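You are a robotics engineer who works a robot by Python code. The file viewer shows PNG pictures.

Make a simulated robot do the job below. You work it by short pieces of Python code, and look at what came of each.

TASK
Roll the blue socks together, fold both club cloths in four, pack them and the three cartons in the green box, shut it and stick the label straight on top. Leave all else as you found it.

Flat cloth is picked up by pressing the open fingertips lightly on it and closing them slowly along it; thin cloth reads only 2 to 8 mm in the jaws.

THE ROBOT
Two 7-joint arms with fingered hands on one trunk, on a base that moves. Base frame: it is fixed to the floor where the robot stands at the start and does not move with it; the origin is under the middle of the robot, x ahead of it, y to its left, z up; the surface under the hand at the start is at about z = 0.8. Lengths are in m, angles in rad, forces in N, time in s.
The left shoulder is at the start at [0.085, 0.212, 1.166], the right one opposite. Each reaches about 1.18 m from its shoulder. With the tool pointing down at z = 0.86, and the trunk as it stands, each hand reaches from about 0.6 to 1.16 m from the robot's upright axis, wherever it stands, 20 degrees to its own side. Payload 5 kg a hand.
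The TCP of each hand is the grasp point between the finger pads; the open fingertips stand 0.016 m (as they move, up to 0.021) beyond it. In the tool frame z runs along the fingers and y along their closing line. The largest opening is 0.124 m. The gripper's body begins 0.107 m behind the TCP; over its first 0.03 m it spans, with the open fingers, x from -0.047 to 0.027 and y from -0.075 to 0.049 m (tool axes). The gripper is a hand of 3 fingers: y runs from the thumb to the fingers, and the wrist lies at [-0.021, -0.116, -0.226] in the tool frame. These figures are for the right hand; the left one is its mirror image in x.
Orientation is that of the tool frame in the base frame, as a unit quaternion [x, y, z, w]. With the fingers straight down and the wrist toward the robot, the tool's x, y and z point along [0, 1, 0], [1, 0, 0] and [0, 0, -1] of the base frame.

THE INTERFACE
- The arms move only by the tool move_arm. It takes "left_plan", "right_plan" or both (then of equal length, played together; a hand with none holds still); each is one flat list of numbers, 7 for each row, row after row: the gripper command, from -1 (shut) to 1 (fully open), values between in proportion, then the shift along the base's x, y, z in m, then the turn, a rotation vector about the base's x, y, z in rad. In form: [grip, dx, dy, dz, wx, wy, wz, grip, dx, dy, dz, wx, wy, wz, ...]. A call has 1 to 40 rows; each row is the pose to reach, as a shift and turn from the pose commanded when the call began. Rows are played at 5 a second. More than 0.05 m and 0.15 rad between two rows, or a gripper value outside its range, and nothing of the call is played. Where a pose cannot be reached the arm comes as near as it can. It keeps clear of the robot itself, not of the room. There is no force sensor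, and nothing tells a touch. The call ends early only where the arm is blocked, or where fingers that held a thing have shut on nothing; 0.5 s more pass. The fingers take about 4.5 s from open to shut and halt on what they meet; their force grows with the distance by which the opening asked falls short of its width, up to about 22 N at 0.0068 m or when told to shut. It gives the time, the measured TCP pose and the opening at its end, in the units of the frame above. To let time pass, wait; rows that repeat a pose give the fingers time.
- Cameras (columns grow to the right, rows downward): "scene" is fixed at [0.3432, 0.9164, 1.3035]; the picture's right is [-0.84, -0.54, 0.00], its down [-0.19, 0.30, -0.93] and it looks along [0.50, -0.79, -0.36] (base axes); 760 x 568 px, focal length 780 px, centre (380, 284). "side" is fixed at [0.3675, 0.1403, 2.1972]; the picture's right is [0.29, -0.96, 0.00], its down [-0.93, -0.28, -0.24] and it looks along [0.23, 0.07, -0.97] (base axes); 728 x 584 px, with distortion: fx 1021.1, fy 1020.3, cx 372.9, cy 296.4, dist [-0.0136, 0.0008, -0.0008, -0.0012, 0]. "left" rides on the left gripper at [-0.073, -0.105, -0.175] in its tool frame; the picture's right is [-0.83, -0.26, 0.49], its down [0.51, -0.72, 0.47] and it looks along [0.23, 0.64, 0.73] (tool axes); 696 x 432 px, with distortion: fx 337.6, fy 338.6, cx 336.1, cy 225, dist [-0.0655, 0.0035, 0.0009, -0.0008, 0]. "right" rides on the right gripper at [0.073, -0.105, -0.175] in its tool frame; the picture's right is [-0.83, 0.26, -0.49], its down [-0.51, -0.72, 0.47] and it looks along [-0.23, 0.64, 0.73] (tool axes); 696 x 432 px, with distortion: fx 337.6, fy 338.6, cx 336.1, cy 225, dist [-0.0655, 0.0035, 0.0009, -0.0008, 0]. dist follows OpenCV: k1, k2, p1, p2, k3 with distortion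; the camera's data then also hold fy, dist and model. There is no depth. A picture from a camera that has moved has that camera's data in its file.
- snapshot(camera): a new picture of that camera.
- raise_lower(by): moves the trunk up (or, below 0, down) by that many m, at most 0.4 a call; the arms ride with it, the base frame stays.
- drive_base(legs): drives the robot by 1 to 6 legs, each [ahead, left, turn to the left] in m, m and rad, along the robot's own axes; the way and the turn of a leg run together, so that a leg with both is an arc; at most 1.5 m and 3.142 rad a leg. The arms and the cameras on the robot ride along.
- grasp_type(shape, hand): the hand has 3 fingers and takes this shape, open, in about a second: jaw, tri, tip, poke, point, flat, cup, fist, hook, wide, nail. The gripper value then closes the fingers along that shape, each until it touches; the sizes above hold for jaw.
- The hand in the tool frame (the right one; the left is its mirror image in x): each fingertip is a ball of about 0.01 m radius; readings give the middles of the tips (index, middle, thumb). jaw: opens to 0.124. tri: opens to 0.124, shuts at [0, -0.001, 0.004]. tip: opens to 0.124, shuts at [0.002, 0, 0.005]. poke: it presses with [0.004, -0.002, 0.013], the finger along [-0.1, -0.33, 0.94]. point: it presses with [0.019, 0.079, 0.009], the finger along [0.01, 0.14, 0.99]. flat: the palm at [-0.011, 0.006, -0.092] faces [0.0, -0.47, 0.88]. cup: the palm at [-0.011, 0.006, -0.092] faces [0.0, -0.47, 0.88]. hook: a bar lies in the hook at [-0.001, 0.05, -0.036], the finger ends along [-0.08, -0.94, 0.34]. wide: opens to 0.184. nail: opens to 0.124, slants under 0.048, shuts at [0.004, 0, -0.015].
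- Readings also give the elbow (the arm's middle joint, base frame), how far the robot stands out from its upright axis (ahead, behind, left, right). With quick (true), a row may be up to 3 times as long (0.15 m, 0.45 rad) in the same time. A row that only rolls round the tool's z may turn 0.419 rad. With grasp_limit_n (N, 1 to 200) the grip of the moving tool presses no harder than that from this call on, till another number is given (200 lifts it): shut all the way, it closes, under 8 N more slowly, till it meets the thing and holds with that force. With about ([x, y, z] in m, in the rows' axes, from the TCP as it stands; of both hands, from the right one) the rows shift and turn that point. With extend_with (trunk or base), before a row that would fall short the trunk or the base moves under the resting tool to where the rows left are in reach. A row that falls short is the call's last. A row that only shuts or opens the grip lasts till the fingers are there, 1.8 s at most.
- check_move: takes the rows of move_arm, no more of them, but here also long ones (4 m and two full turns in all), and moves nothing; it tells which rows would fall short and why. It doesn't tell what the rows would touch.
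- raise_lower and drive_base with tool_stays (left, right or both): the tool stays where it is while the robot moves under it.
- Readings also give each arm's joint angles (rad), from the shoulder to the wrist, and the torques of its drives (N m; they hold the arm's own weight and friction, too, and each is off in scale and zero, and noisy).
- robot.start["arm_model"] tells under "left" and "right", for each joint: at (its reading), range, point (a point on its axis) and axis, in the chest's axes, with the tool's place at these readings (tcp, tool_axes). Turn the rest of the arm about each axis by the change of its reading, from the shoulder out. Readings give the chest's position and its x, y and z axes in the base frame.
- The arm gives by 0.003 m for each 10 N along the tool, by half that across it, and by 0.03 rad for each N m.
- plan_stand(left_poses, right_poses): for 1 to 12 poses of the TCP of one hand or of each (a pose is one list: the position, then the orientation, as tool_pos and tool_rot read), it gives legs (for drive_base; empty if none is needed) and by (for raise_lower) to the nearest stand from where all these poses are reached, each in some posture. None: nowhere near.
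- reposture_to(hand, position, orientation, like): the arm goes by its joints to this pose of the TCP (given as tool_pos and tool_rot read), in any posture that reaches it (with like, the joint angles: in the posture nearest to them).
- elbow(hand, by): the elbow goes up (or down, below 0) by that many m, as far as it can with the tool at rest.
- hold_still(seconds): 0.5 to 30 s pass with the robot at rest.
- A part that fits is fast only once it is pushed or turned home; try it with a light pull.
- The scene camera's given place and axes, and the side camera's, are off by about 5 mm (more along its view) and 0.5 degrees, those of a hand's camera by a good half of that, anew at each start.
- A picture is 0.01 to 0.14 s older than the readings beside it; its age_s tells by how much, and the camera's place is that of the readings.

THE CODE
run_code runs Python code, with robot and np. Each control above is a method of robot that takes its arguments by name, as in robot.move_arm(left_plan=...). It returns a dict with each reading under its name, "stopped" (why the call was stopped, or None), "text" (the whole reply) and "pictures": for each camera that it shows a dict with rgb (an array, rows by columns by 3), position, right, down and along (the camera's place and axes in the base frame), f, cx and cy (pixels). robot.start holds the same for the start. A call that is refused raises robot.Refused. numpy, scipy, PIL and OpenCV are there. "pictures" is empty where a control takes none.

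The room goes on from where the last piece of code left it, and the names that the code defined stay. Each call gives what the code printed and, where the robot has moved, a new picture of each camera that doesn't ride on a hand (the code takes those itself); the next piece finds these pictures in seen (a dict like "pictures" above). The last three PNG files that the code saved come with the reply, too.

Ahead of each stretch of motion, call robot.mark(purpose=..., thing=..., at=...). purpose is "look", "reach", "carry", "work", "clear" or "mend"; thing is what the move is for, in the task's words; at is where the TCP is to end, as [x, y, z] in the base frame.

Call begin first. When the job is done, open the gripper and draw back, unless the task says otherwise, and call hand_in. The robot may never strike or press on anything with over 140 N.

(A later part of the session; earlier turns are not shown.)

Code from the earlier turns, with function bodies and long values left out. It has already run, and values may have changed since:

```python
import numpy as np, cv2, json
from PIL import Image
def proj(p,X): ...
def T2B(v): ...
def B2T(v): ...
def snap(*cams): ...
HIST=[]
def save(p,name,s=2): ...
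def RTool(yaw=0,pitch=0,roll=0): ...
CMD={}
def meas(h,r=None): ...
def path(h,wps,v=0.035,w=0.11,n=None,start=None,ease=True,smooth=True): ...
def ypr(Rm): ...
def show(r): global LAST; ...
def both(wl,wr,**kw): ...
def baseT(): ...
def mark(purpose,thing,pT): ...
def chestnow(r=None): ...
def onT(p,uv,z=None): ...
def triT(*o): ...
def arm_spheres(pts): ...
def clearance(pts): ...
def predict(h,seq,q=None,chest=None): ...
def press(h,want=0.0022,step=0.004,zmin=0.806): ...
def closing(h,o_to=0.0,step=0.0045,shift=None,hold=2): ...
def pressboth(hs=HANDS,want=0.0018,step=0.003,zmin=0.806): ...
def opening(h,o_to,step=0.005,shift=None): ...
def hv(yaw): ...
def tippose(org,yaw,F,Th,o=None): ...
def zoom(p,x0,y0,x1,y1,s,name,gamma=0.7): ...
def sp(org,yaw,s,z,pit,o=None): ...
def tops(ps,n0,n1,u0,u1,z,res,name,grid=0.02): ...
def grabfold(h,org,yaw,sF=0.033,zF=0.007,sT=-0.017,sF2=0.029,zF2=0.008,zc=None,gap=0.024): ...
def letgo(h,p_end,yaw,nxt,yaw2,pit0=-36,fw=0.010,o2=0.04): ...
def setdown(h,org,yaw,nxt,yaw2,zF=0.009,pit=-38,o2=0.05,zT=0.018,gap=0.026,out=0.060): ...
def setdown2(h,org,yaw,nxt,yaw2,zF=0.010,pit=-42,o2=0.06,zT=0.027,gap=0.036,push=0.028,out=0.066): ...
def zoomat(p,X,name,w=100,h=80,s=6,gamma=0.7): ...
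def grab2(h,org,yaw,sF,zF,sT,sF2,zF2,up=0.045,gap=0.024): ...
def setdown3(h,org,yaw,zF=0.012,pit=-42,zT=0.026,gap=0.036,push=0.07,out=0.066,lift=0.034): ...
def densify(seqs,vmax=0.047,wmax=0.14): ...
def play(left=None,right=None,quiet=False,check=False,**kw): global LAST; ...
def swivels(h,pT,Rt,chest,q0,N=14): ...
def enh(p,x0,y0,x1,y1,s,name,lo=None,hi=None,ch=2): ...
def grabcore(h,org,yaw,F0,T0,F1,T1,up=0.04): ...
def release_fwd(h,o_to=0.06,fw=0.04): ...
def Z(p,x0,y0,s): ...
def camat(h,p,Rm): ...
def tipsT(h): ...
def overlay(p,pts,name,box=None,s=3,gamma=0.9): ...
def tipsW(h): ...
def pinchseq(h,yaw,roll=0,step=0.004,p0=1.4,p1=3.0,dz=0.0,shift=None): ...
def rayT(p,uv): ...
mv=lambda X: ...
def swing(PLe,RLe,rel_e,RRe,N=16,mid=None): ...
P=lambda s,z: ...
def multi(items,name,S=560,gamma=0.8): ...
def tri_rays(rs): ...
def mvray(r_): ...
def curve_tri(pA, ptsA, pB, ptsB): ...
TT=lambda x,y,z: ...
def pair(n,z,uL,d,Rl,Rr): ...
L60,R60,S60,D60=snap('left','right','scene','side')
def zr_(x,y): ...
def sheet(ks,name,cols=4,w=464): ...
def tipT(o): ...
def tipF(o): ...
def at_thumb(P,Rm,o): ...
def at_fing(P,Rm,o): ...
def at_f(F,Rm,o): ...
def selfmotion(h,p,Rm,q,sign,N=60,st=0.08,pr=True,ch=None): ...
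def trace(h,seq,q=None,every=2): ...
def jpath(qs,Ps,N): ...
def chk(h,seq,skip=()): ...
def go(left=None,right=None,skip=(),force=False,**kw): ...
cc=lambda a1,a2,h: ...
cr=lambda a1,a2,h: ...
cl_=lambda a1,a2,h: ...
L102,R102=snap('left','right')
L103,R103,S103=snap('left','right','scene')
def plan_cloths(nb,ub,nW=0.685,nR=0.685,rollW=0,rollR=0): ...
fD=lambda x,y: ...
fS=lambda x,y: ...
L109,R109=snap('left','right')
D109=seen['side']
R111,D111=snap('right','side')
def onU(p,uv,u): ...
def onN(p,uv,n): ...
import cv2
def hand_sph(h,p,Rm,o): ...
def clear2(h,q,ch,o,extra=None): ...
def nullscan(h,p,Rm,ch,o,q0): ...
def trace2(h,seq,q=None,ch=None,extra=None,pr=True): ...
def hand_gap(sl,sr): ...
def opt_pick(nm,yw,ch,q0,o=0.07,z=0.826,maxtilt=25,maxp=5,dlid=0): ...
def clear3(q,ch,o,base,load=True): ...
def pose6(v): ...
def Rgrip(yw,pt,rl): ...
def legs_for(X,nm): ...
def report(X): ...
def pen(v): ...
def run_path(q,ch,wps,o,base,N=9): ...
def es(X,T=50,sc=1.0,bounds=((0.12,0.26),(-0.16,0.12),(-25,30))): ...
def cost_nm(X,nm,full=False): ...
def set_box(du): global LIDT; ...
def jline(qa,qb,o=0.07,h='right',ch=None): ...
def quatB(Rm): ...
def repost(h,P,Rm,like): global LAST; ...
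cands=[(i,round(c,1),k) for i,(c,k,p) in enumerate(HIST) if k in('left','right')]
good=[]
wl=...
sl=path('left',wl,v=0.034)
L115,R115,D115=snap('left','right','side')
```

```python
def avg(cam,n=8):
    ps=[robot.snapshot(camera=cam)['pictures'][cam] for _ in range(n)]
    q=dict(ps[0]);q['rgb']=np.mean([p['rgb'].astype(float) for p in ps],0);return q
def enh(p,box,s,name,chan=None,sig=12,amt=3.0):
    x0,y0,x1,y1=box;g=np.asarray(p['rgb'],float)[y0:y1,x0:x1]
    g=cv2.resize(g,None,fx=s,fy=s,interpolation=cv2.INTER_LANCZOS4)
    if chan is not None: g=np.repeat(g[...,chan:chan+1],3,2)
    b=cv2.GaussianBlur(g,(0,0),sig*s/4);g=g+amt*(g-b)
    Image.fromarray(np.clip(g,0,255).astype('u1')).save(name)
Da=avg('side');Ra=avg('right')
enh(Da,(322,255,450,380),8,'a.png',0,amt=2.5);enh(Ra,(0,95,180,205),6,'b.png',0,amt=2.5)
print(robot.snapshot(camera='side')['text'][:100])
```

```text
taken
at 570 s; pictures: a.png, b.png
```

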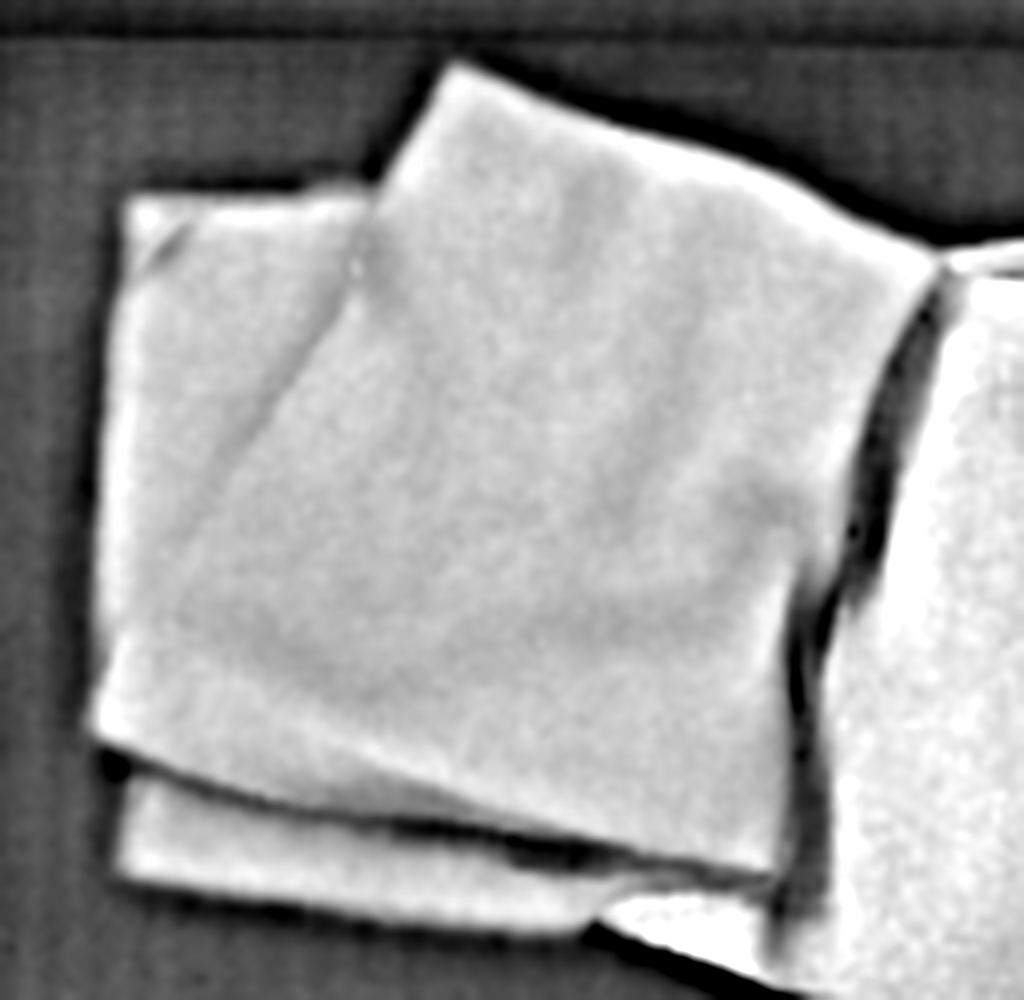

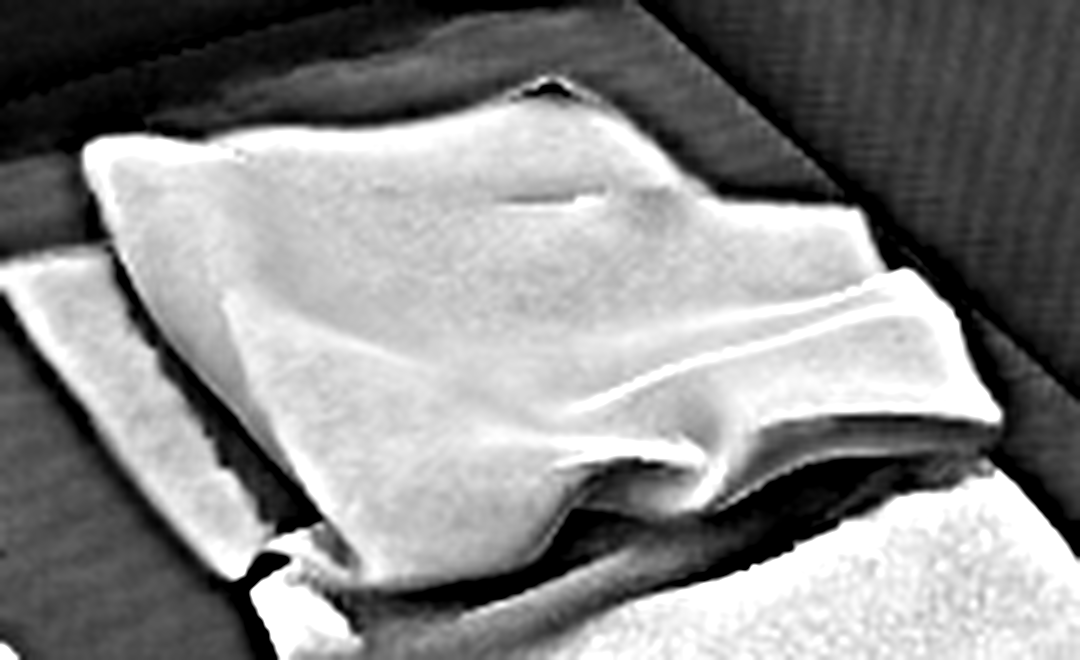

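```python
P={}
for nm,a,b in [('top far',(378.9,263.1),(143.3,130)),('crest far',(439.3,287.8),(166.7,165)),('crest near',(419.5,364.4),(60.8,192.2)),('top near',(333.9,345.6),(14.2,120)),('bot near',(337,364),(0,139.2)),('low far',(337.6,279.6),(91.7,108)),('ripple',(415.8,275.6),(150.8,140.3)),('junction',(369,278.5),(116,127))]:
    X_,e=triT((Da,np.array(a)-0.5),(Ra,np.array(b)-0.5));P[nm]=X_;print(nm,X_,e)
for a,b in [('top far','top near'),('top far','crest far'),('crest far','crest near'),('top near','crest near'),('low far','bot near'),('low far','top far'),('top near','bot near'),('low far','crest far')]: print(a,'-',b,round(np.linalg.norm(P[a]-P[b]),3))
print('white corners',[np.round(onT(Da,(290+x/4.5,240+y/4.5),0.812),3) for x,y in [(885,640),(930,570),(905,228),(852,208),(480,587)]])
print('box floor corner',triT((Da,(290+118/4.5,240+92/4.5)),(Ra,(425/4.5,80+28/4.5))))
```

```text
top far [0.7754 0.028  0.8133] [0.0012, 0.0012]
crest far [ 0.7317 -0.0546  0.849 ] [0.0007, 0.0007]
crest near [ 0.6241 -0.027   0.8463] [0.0027, 0.0027]
top near [0.6517 0.0886 0.8315] [0.0027, 0.0027]
bot near [0.6305 0.0841 0.8157] [0.0012, 0.0012]
low far [0.7475 0.087  0.8139] [0.0046, 0.0046]
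ripple [ 0.7437 -0.02    0.8537] [0.0049, 0.0049]
junction [0.7488 0.0432 0.8175] [0.0045, 0.0045]
top far - top near 0.139
top far - crest far 0.1
crest far - crest near 0.111
top near - crest near 0.12
low far - bot near 0.117
low far - top far 0.065
top near - bot near 0.027
low far - crest far 0.147
white corners [array([ 0.608, -0.122,  0.812]), array([ 0.63 , -0.136,  0.812]), array([ 0.737, -0.131,  0.812]), array([ 0.744, -0.114,  0.812]), array([0.623, 0.001, 0.812])]
box floor corner (array([0.7737, 0.1164, 0.8179]), [0.0042, 0.0042])
at 570 s; pictures: none, as the robot has not moved
```

```python
mark('mend','red club cloth',[0.683,0.003,0.82])
r=robot.grasp_type(shape='point',hand='right');LAST=r;CMD['right'][2]=0.124;show(r)
print(r['right_fingertips'],r['right_opening'])
zoom(snap('scene'),490,0,760,260,4,'a.png',0.8)
```

```text
stopped: None clock 572.2
left [0.6453 0.4058 0.895 ] ypr [-88.4   0.1  -0.1] err mm [0.3 0.8 0. ] open 0.1167 elbow [0.271 0.714 1.195] 
   q [1.098, 0.874, -1.183, 1.449, 1.808, -1.127, -1.192] tq [35.87, 10.52, 10.0, 3.4, 1.38, 0.79, -0.16]
right [ 0.6203 -0.2798  1.0198] ypr [15.2  5.  -0.1] err mm [ 0.  -0.3 -0.1] open 0.0 elbow [ 0.093 -0.402  1.061] 
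   q [0.356, 0.808, 0.03, 1.894, 0.915, -1.292, -0.031] tq [23.33, 26.59, 10.61, 13.14, 0.16, 0.99, -0.68]
[[0.0185, 0.0833, -0.0024], [-0.0139, -0.0101, -0.0628], [0.0234, 0.0382, -0.0323]] 0.0
at 573 s; pictures: scene, side, a.png
```

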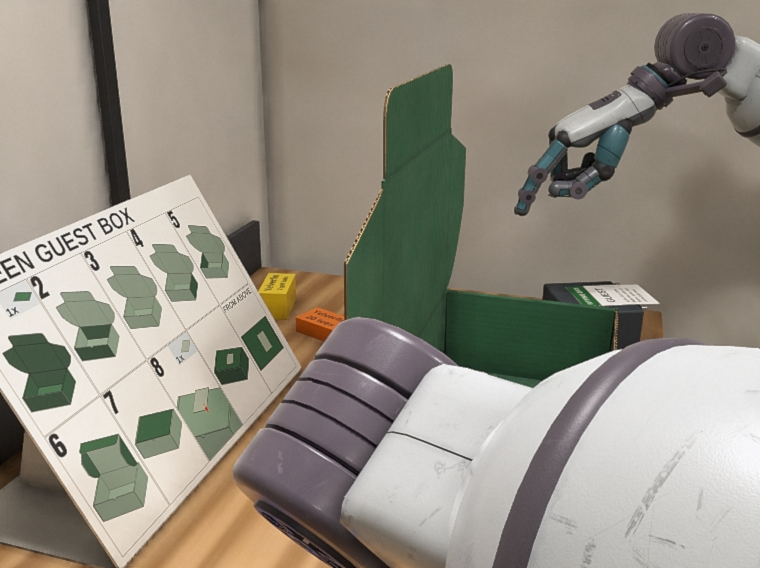

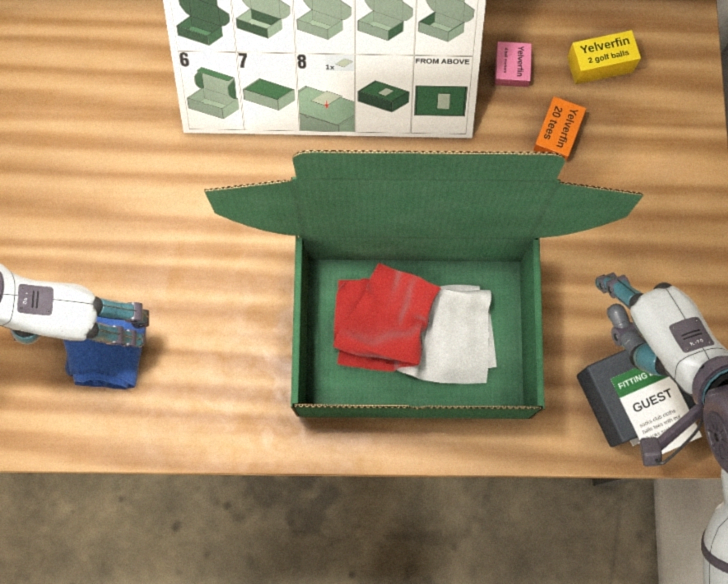

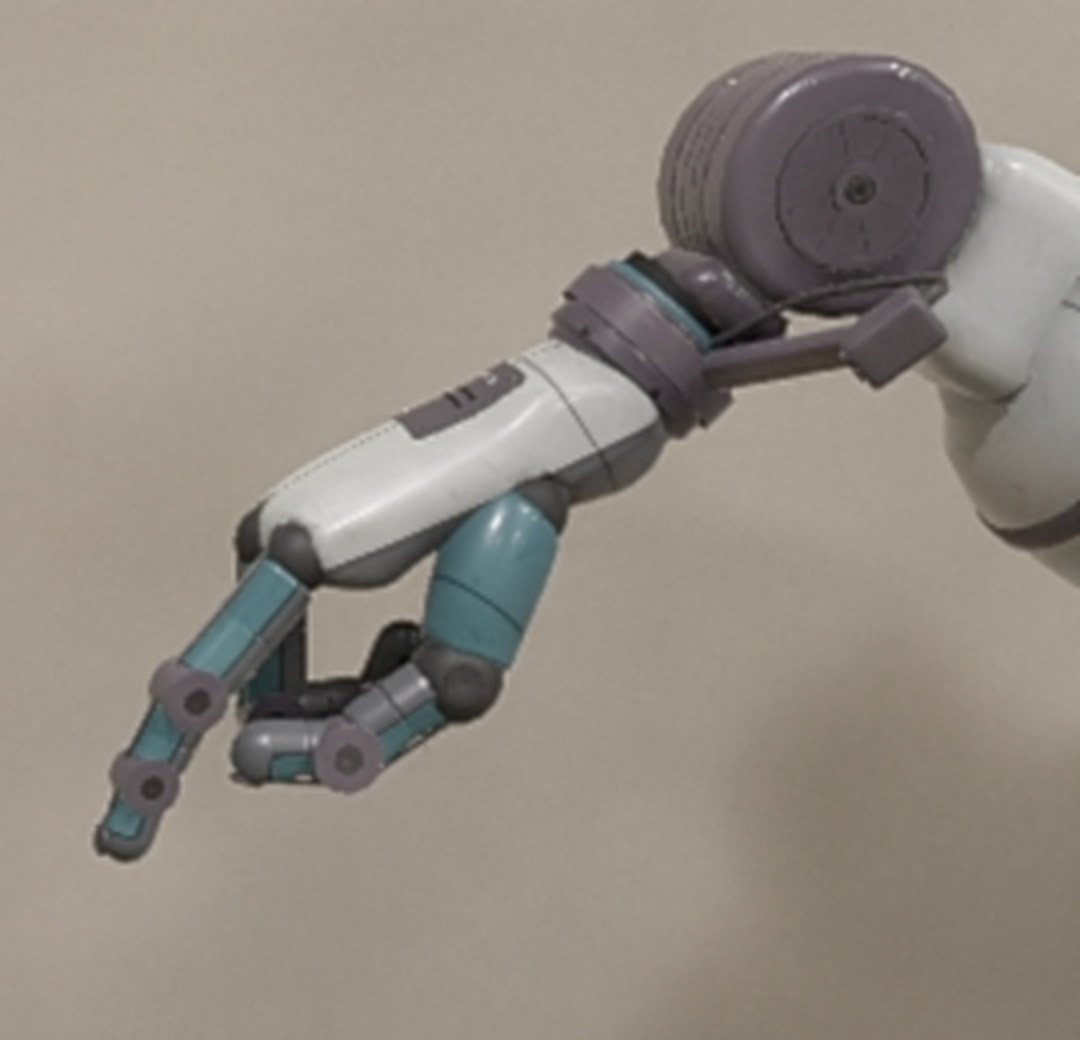

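```python
IT=np.array([0.0185,0.0833,-0.0024])
def at_i(Pp,Rm,s=1): return (np.array(Pp,float)-Rm@(IT*[s,1,1]),Rm,0.124)
print(onT(Ra,(142.8,129.5),0.81),onT(Ra,(425/4.5,80+28/4.5),0.806))
Ri=RTool(0,-16,0)
wr=[at_i([0.70,-0.12,0.99],RTool(8,-4,0)),at_i([0.745,0.0,0.92],RTool(2,-13,0)),at_i([0.754,0.02,0.842],Ri)]
sr=path('right',wr,v=0.028);_=trace2('right',[(a,b,0.0) for a,b,c in sr]);print(len(sr),wr[-1][0])
r=go(right=sr)
R116,D116=snap('right','side')
save(R116,'a.png',1.6);zoom(D116,290,240,550,420,4.5,'b.png',0.65)
```

```text
[0.7768 0.0308 0.81  ] [0.7785 0.1291 0.806 ]
  right q [ 0.66  0.37 -0.5   1.61  0.39 -1.57  0.48] elbow [ 0.24 -0.21  1.  ] err 0.0 margin 0.35 q6max -1.32 {'lid': 0.023, 'bR': 0.058}
16 [0.6733 0.0015 0.8627]
  right q [ 0.66  0.37 -0.5   1.61  0.39 -1.57  0.48] elbow [ 0.24 -0.21  1.  ] err 0.0 margin 0.35 q6max -1.32 {}
stopped: None clock 578.6
left [0.6455 0.4059 0.8953] ypr [-87.7   0.1  -0.1] err mm [0.5 0.9 0.3] open 0.1167 elbow [0.27  0.714 1.196] 
   q [1.098, 0.876, -1.183, 1.452, 1.806, -1.122, -1.182] tq [35.11, 10.55, 11.03, 4.45, 1.22, 0.99, -0.24]
right [0.6725 0.0018 0.8628] ypr [ -0.4 -16.1   0.1] err mm [-0.8  0.3  0.1] open 0.0 elbow [ 0.24  -0.209  0.997] 
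   q [0.658, 0.365, -0.497, 1.614, 0.391, -1.576, 0.482] tq [34.04, 4.97, 6.7, 16.62, -0.43, 0.46, -0.68]
at 579 s; pictures: scene, side, a.png, b.png
```

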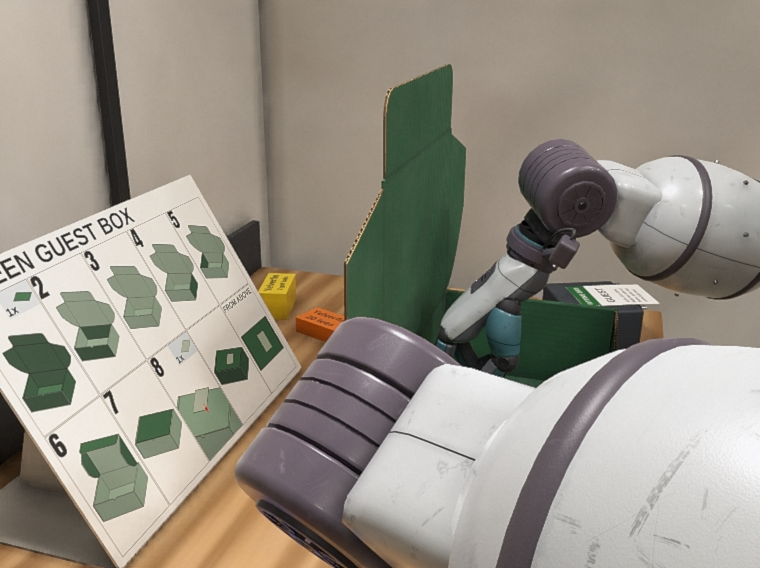

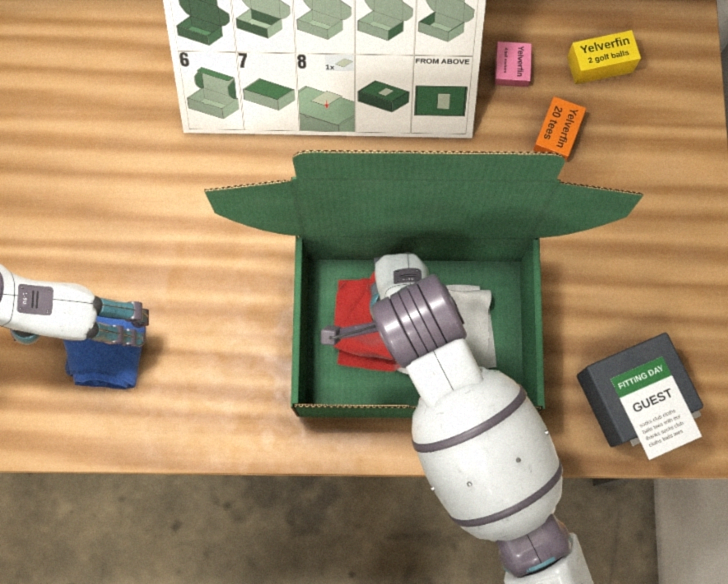

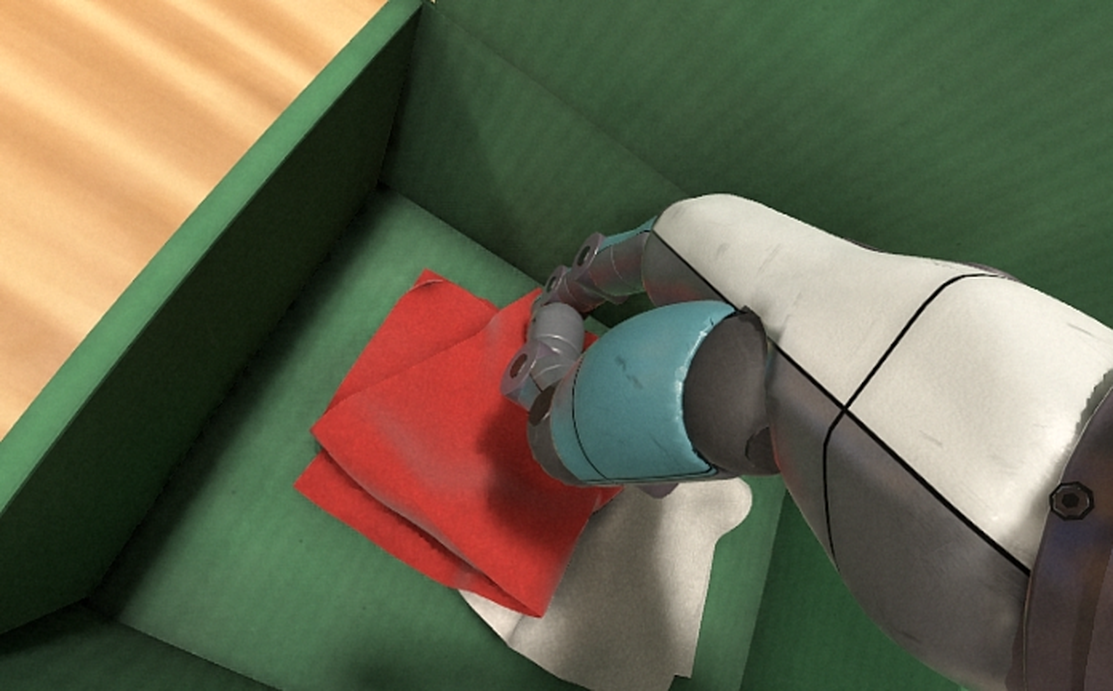

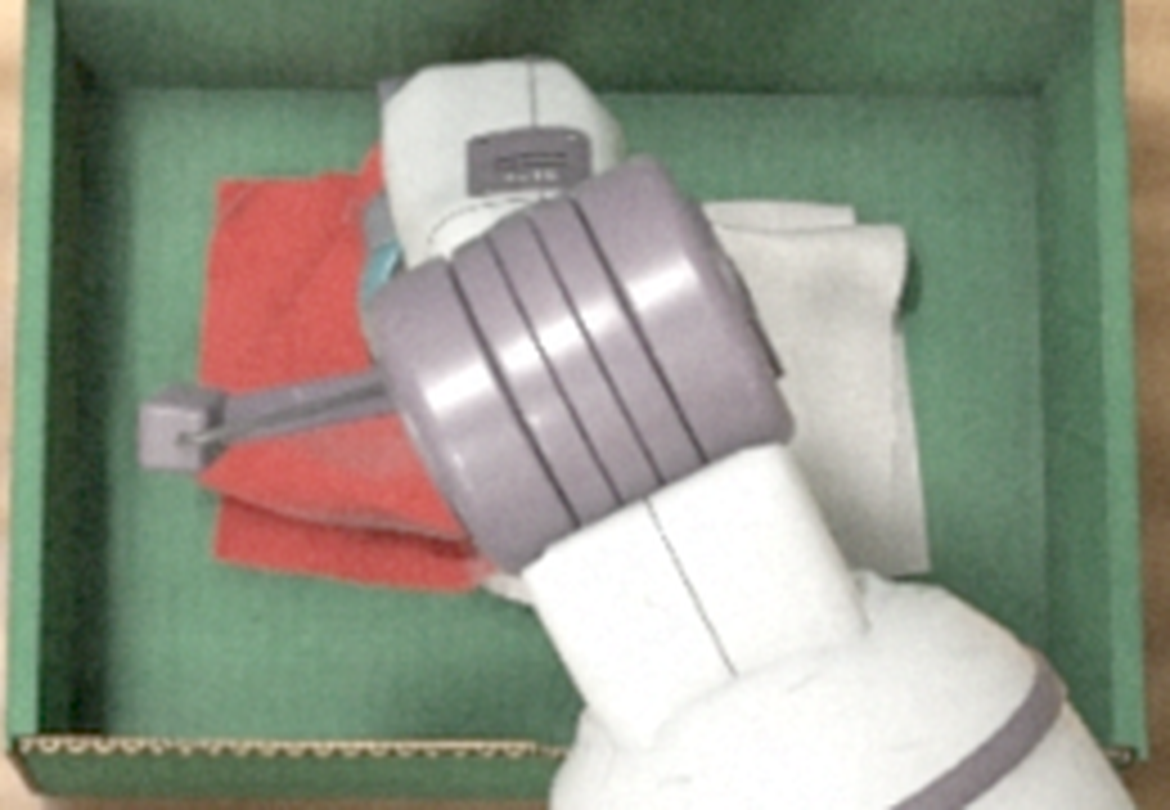

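```python
tops([R116],0.60,0.80,-0.06,0.14,0.810,0.0003,'a.png')
enh(R116,(180,150,400,400),4,'b.png',0,amt=2.0)
print('floor corner',triT((R116,(380/1.6,183/1.6)),(Ra,(425/4.5,80+28/4.5))),'low far',triT((R116,(427/1.6,268/1.6)),(Ra,(91.2,107.5))),'bot near',triT((R116,(294/1.6,487/1.6)),(Ra,(0,139))))
print('back wall base',[np.round(onT(R116,np.array(a)/1.6,0.806),4) for a in [(400,195),(520,272),(600,322)]])
```

```text
floor corner (array([0.775 , 0.1237, 0.8119]), [0.0008, 0.0008]) low far (array([0.7401, 0.0813, 0.8224]), [0.0027, 0.0027]) bot near (array([0.6282, 0.0808, 0.8189]), [0.0001, 0.0001])
back wall base [array([0.7801, 0.113 , 0.806 ]), array([0.78  , 0.0375, 0.806 ]), array([ 0.7809, -0.0174,  0.806 ])]
at 579 s; pictures: _t.png, a.png, b.png
```

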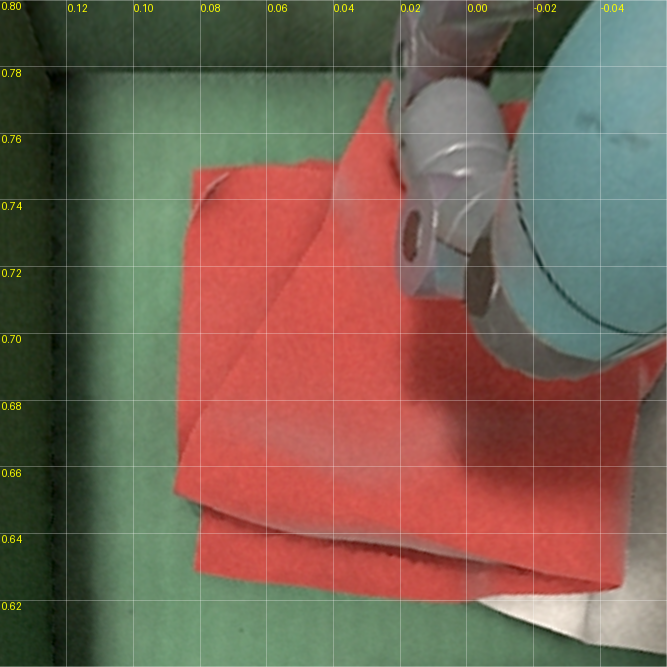

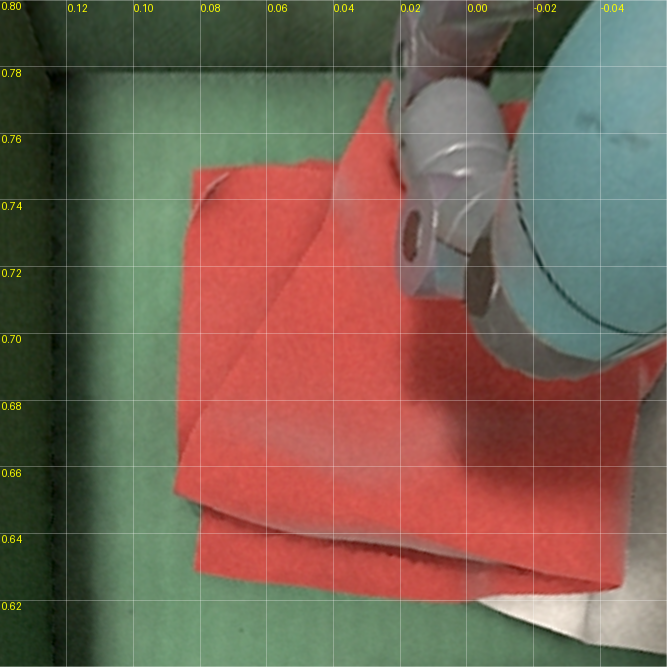

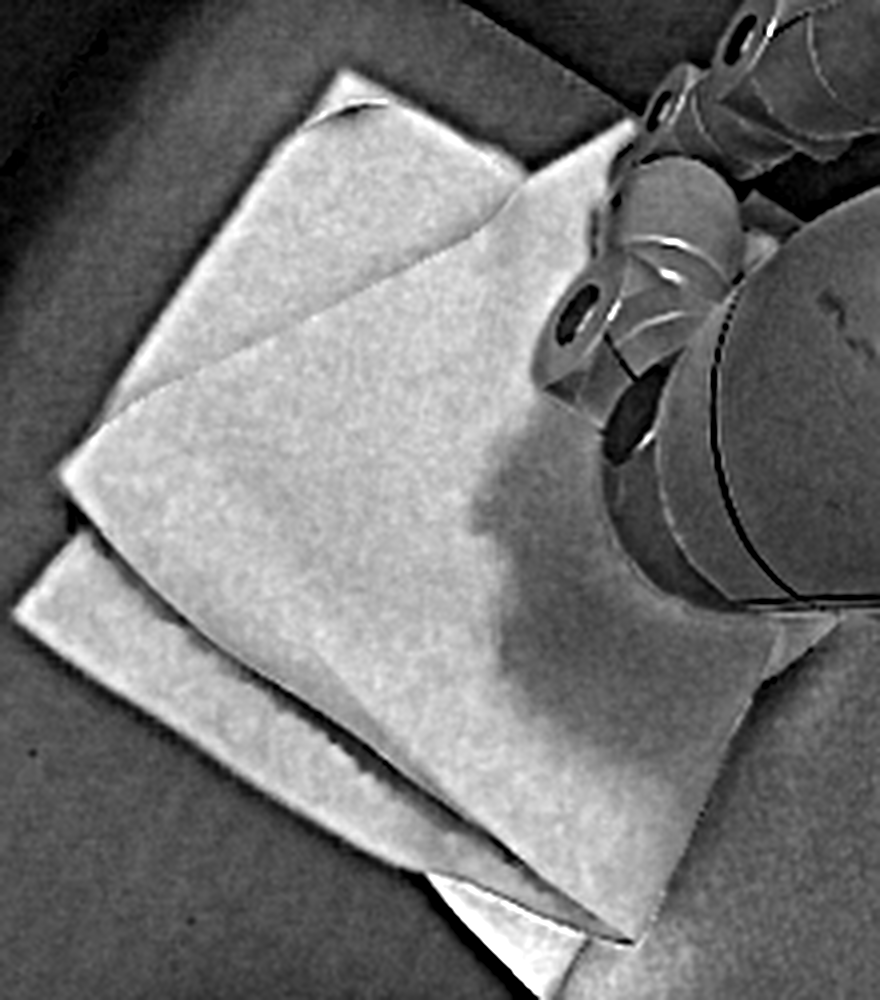

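```python
sr=path('right',[at_i([0.759,0.019,0.826],Ri)],v=0.008)
r=go(right=sr,quiet=True)
def tipnow(): 
    p,Rm=meas('right');return p+Rm@np.array(LAST['right_fingertips'][0])
def tipcmd(): return CMD['right'][0]+CMD['right'][1]@IT
for k in range(5):
    e=tipnow()[2]-tipcmd()[2];d=np.array(LAST['right_fingertips'][0])-IT
    print(np.round(tipcmd(),4),np.round(tipnow(),4),round(e,4),np.round(d,4),LAST['right_joint torques'])
    if e>0.0011: break
    go(right=[(CMD['right'][0]-[0,0,0.003],Ri,0.124)],quiet=True)
R117=snap('right');zoom(R117,170,130,420,400,3.5,'a.png',0.6)
```

```text
right q [ 0.66  0.36 -0.5   1.58  0.39 -1.54  0.47] elbow [ 0.24 -0.21  1.  ] err 0.0 margin 0.44 q6max -1.54 {'box': 0.079, 'lid': 0.078}
[0.759 0.019 0.826] [0.7521 0.0193 0.8258] -0.0002 [ 0.0008 -0.0063  0.0019] [33.67, 4.15, 6.63, 16.84, -0.45, 0.49, -0.7]
  right q [ 0.65  0.36 -0.5   1.57  0.39 -1.53  0.47] elbow [ 0.24 -0.21  1.  ] err 0.0 margin 0.47 q6max -1.53 {'box': 0.077, 'lid': 0.078}
[0.759 0.019 0.823] [0.752  0.0197 0.8225] -0.0005 [ 0.0008 -0.0063  0.0019] [34.48, 4.12, 6.95, 16.49, -0.44, 0.4, -0.62]
  right q [ 0.65  0.36 -0.51  1.57  0.38 -1.53  0.47] elbow [ 0.24 -0.21  0.99] err 0.0 margin 0.48 q6max -1.53 {'box': 0.075, 'lid': 0.078}
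[0.759 0.019 0.82 ] [0.7524 0.0197 0.8204] 0.0004 [ 0.0008 -0.0063  0.0019] [31.91, 5.07, 6.45, 16.19, -0.31, 0.25, -0.61]
  right q [ 0.65  0.36 -0.51  1.56  0.38 -1.52  0.47] elbow [ 0.24 -0.21  0.99] err 0.0 margin 0.48 q6max -1.52 {'box': 0.073, 'lid': 0.078}
[0.759 0.019 0.817] [0.7533 0.019  0.8194] 0.0024 [ 0.0002 -0.0054  0.0015] [31.2, 4.59, 5.63, 15.54, -0.32, 0.2, -0.7]
at 585 s; pictures: scene, side, a.png
```

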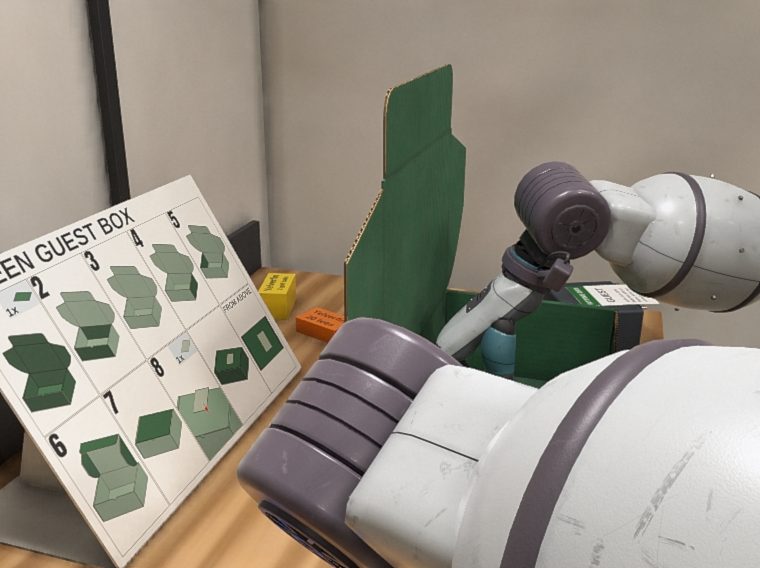

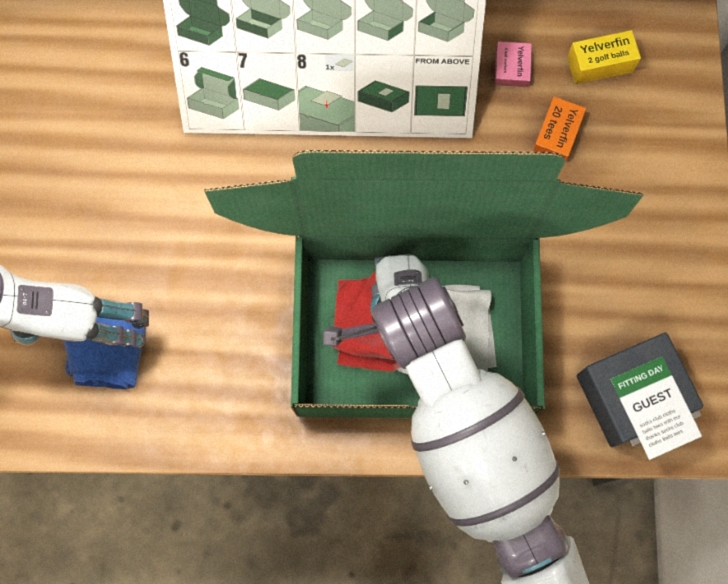

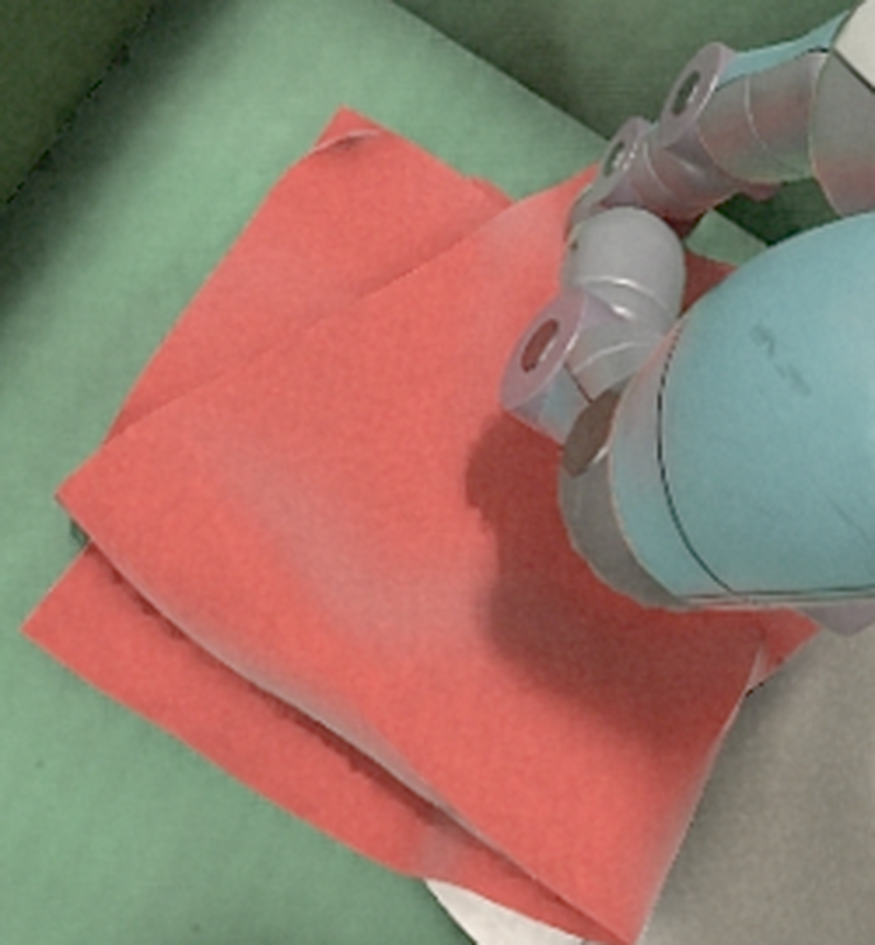

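```python
sr=[at_i([0.759,0.021,0.8193],Ri)]+path('right',[at_i([0.751,0.050,0.8198],Ri)],v=0.008,start=at_i([0.759,0.021,0.8193],Ri))
r=go(right=sr,quiet=True)
print(np.round(tipcmd(),4),np.round(tipnow(),4),LAST['right_joint torques'])
R118=snap('right');zoom(R118,170,130,420,400,3.5,'a.png',0.6);tops([R118],0.60,0.80,-0.06,0.14,0.812,0.0003,'b.png')
```

```text
right q [ 0.65  0.32 -0.53  1.58  0.35 -1.55  0.5 ] elbow [ 0.24 -0.19  0.99] err 0.0 margin 0.46 q6max -1.53 {'box': 0.074, 'lid': 0.078}
[0.751  0.05   0.8198] [0.7447 0.0496 0.8193] [32.72, 2.81, 5.89, 16.57, -0.39, 0.38, -0.75]
at 590 s; pictures: scene, side, a.png, _t.png, b.png
```

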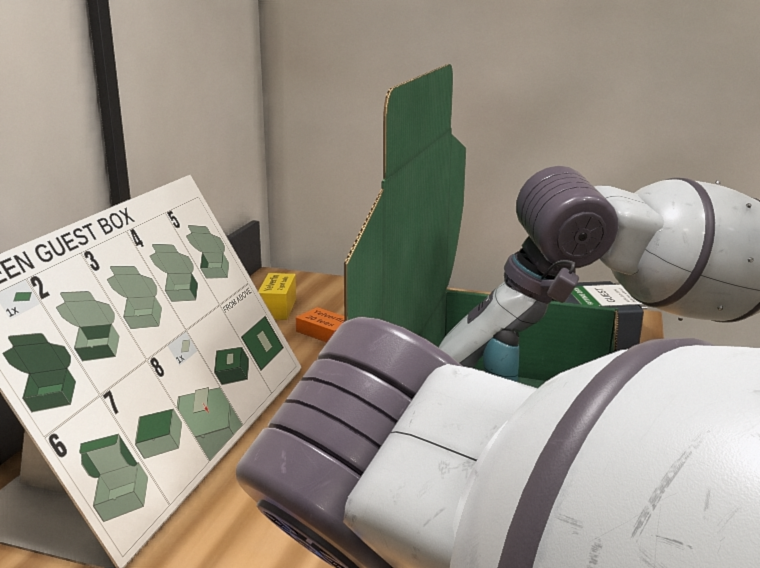

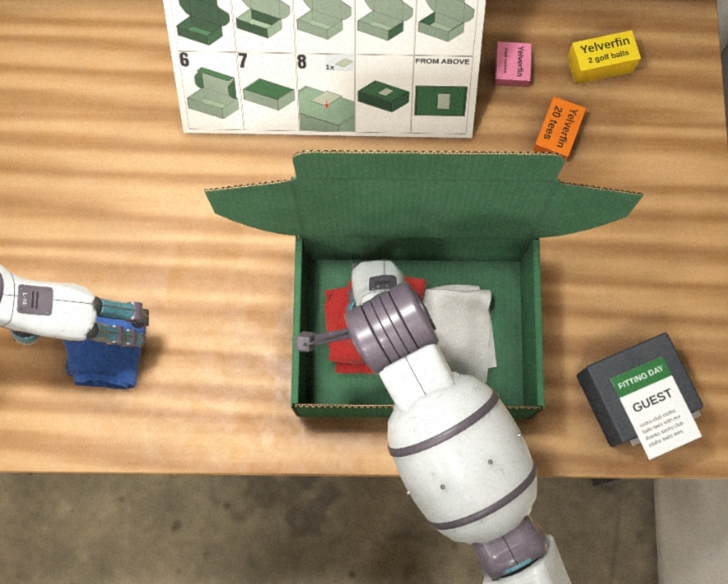

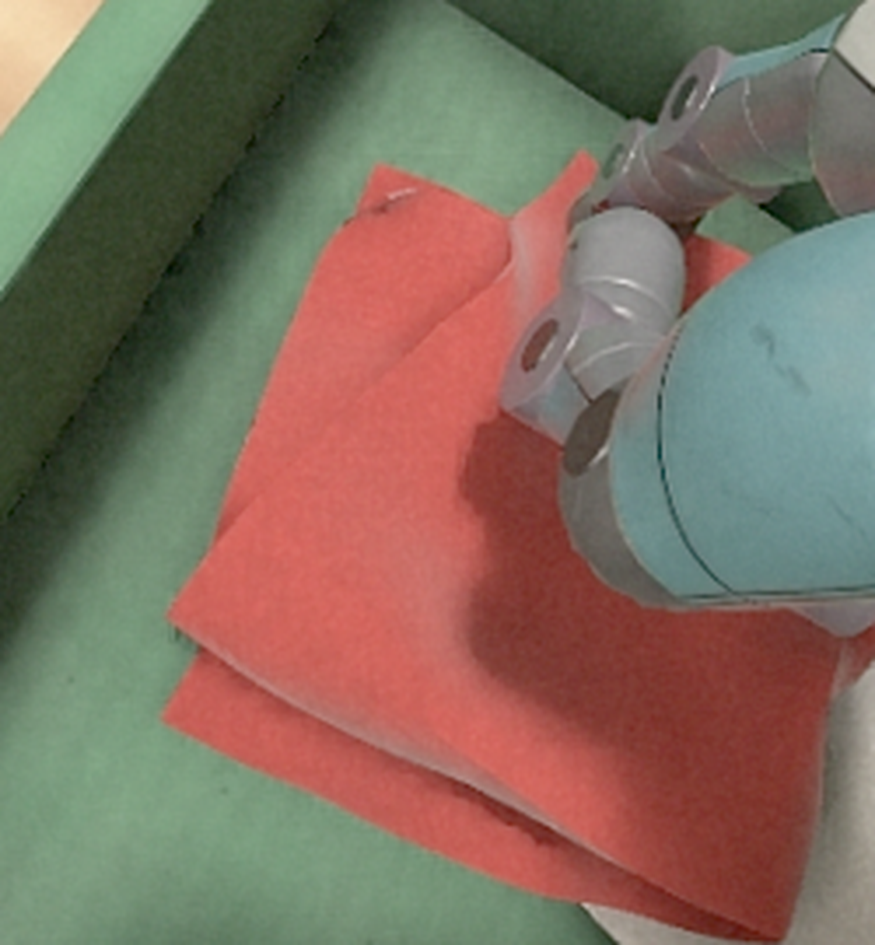

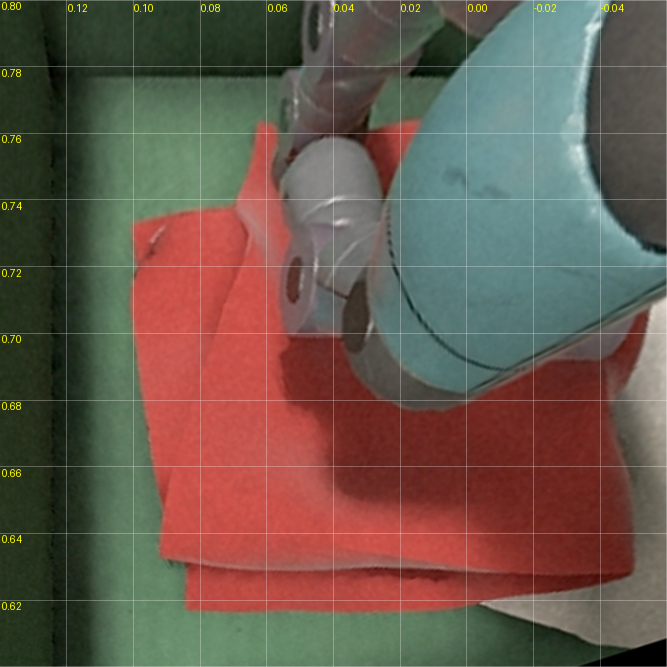

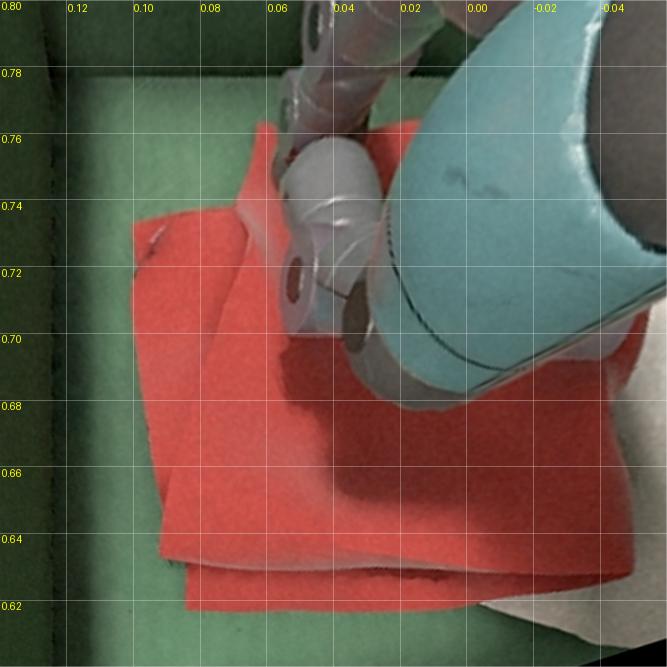

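```python
sr=path('right',[at_i([0.7545,0.060,0.8195],Ri),at_i([0.755,0.077,0.8195],RTool(0,-16,2))],v=0.008)
r=go(right=sr,quiet=True)
print(np.round(tipcmd(),4),np.round(tipnow(),4),LAST['right_joint torques'])
R119=snap('right');zoom(R119,170,130,450,420,3.2,'a.png',0.6);tops([R119],0.60,0.80,-0.06,0.14,0.812,0.0003,'b.png')
```

```text
right q [ 0.66  0.29 -0.53  1.56  0.35 -1.53  0.51] elbow [ 0.24 -0.17  0.99] err 0.0 margin 0.46 q6max -1.53 {'box': 0.072}
[0.755  0.077  0.8195] [0.7497 0.0766 0.8189] [33.33, 1.38, 5.54, 17.18, -0.35, 0.44, -0.66]
at 593 s; pictures: scene, side, a.png, _t.png, b.png
```

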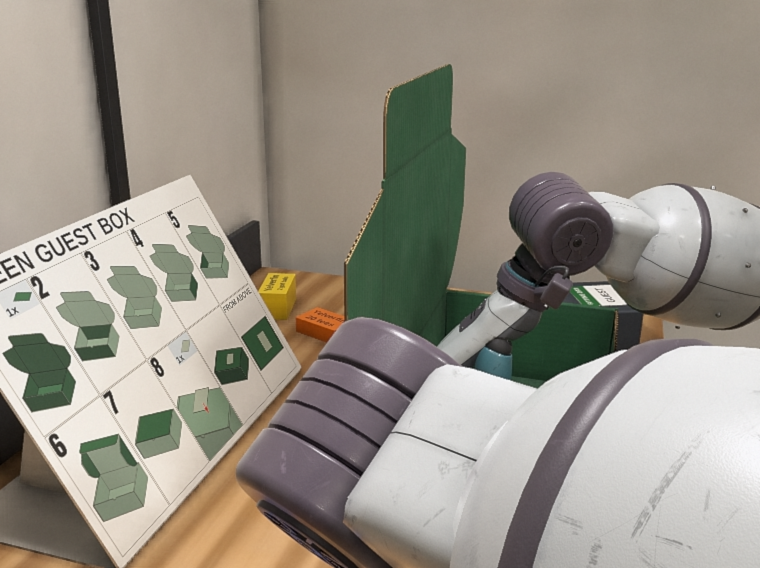

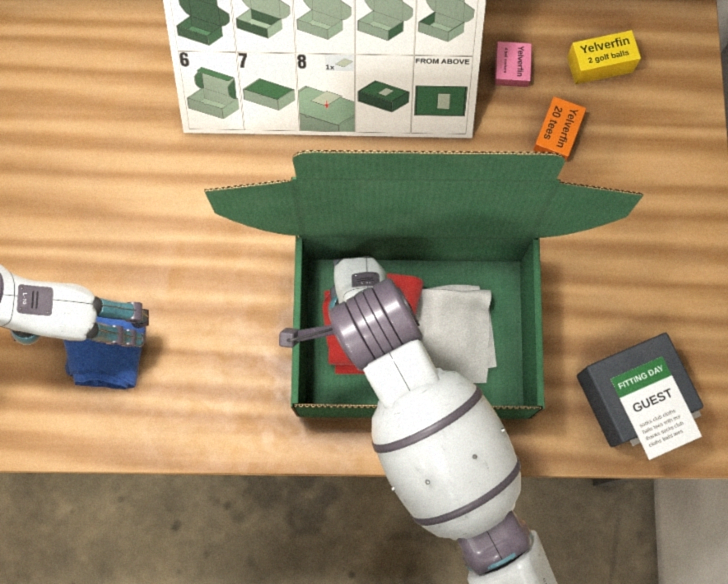

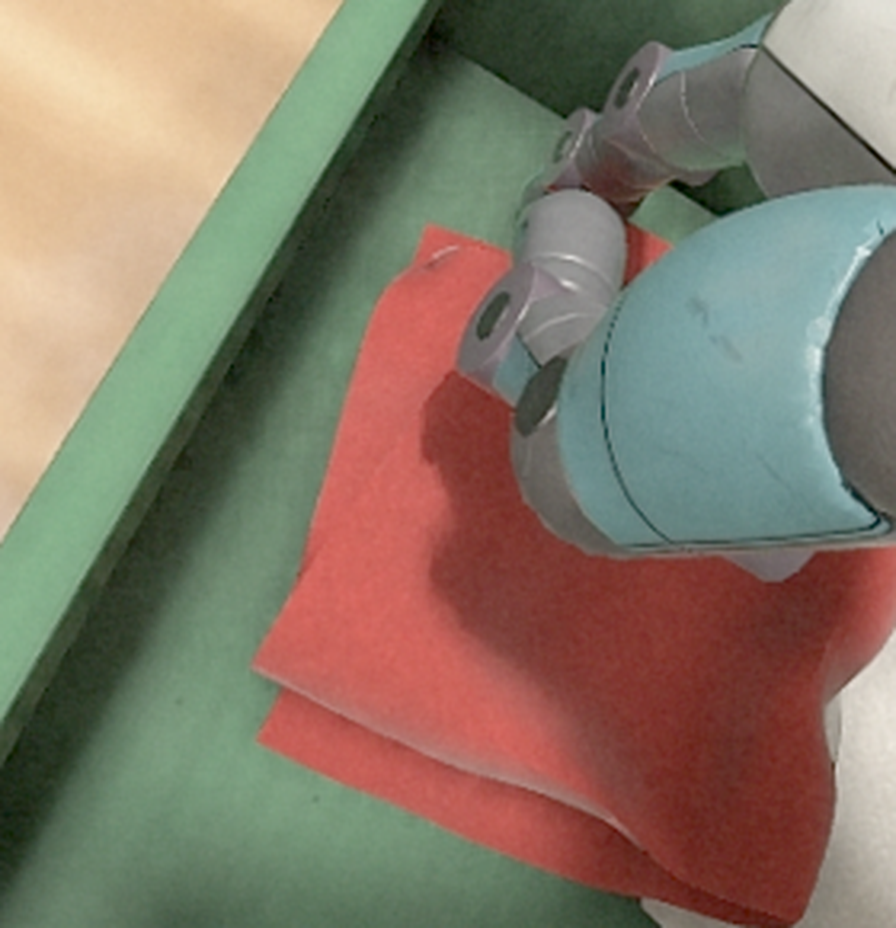

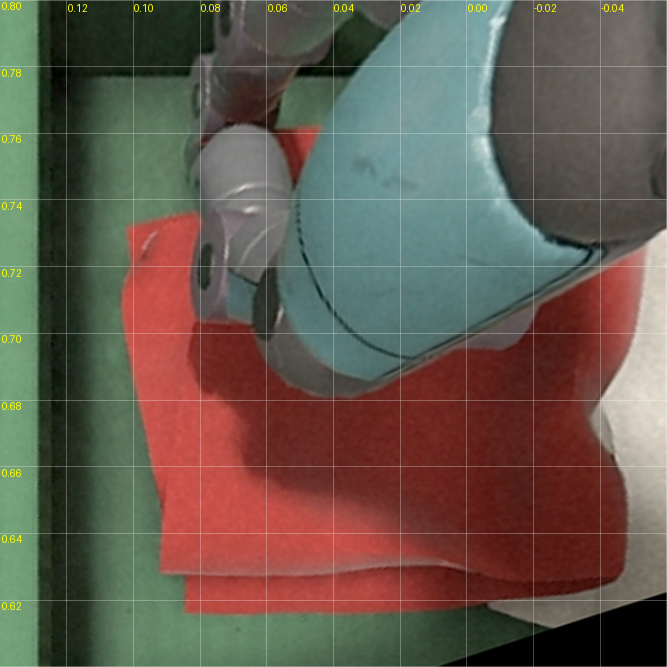

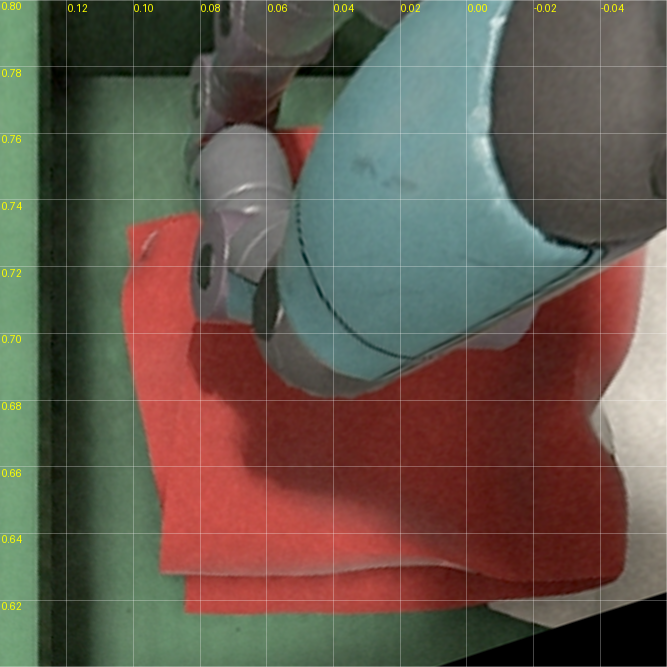

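```python
sr=path('right',[at_i([0.752,0.075,0.845],RTool(0,-16,2)),at_i([0.735,0.035,0.885],RTool(2,-14,0))],v=0.018)
r=go(right=sr,quiet=True)
R120=snap('right');zoom(R120,170,130,450,420,3.2,'a.png',0.6);tops([R120],0.60,0.80,-0.06,0.14,0.814,0.0003,'b.png')
```

```text
right q [ 0.65  0.38 -0.49  1.73  0.4  -1.64  0.48] elbow [ 0.24 -0.22  1.  ] err 0.0003 margin 0.37 q6max -1.56 {'box': 0.078}
at 598 s; pictures: scene, side, a.png, _t.png, b.png
```

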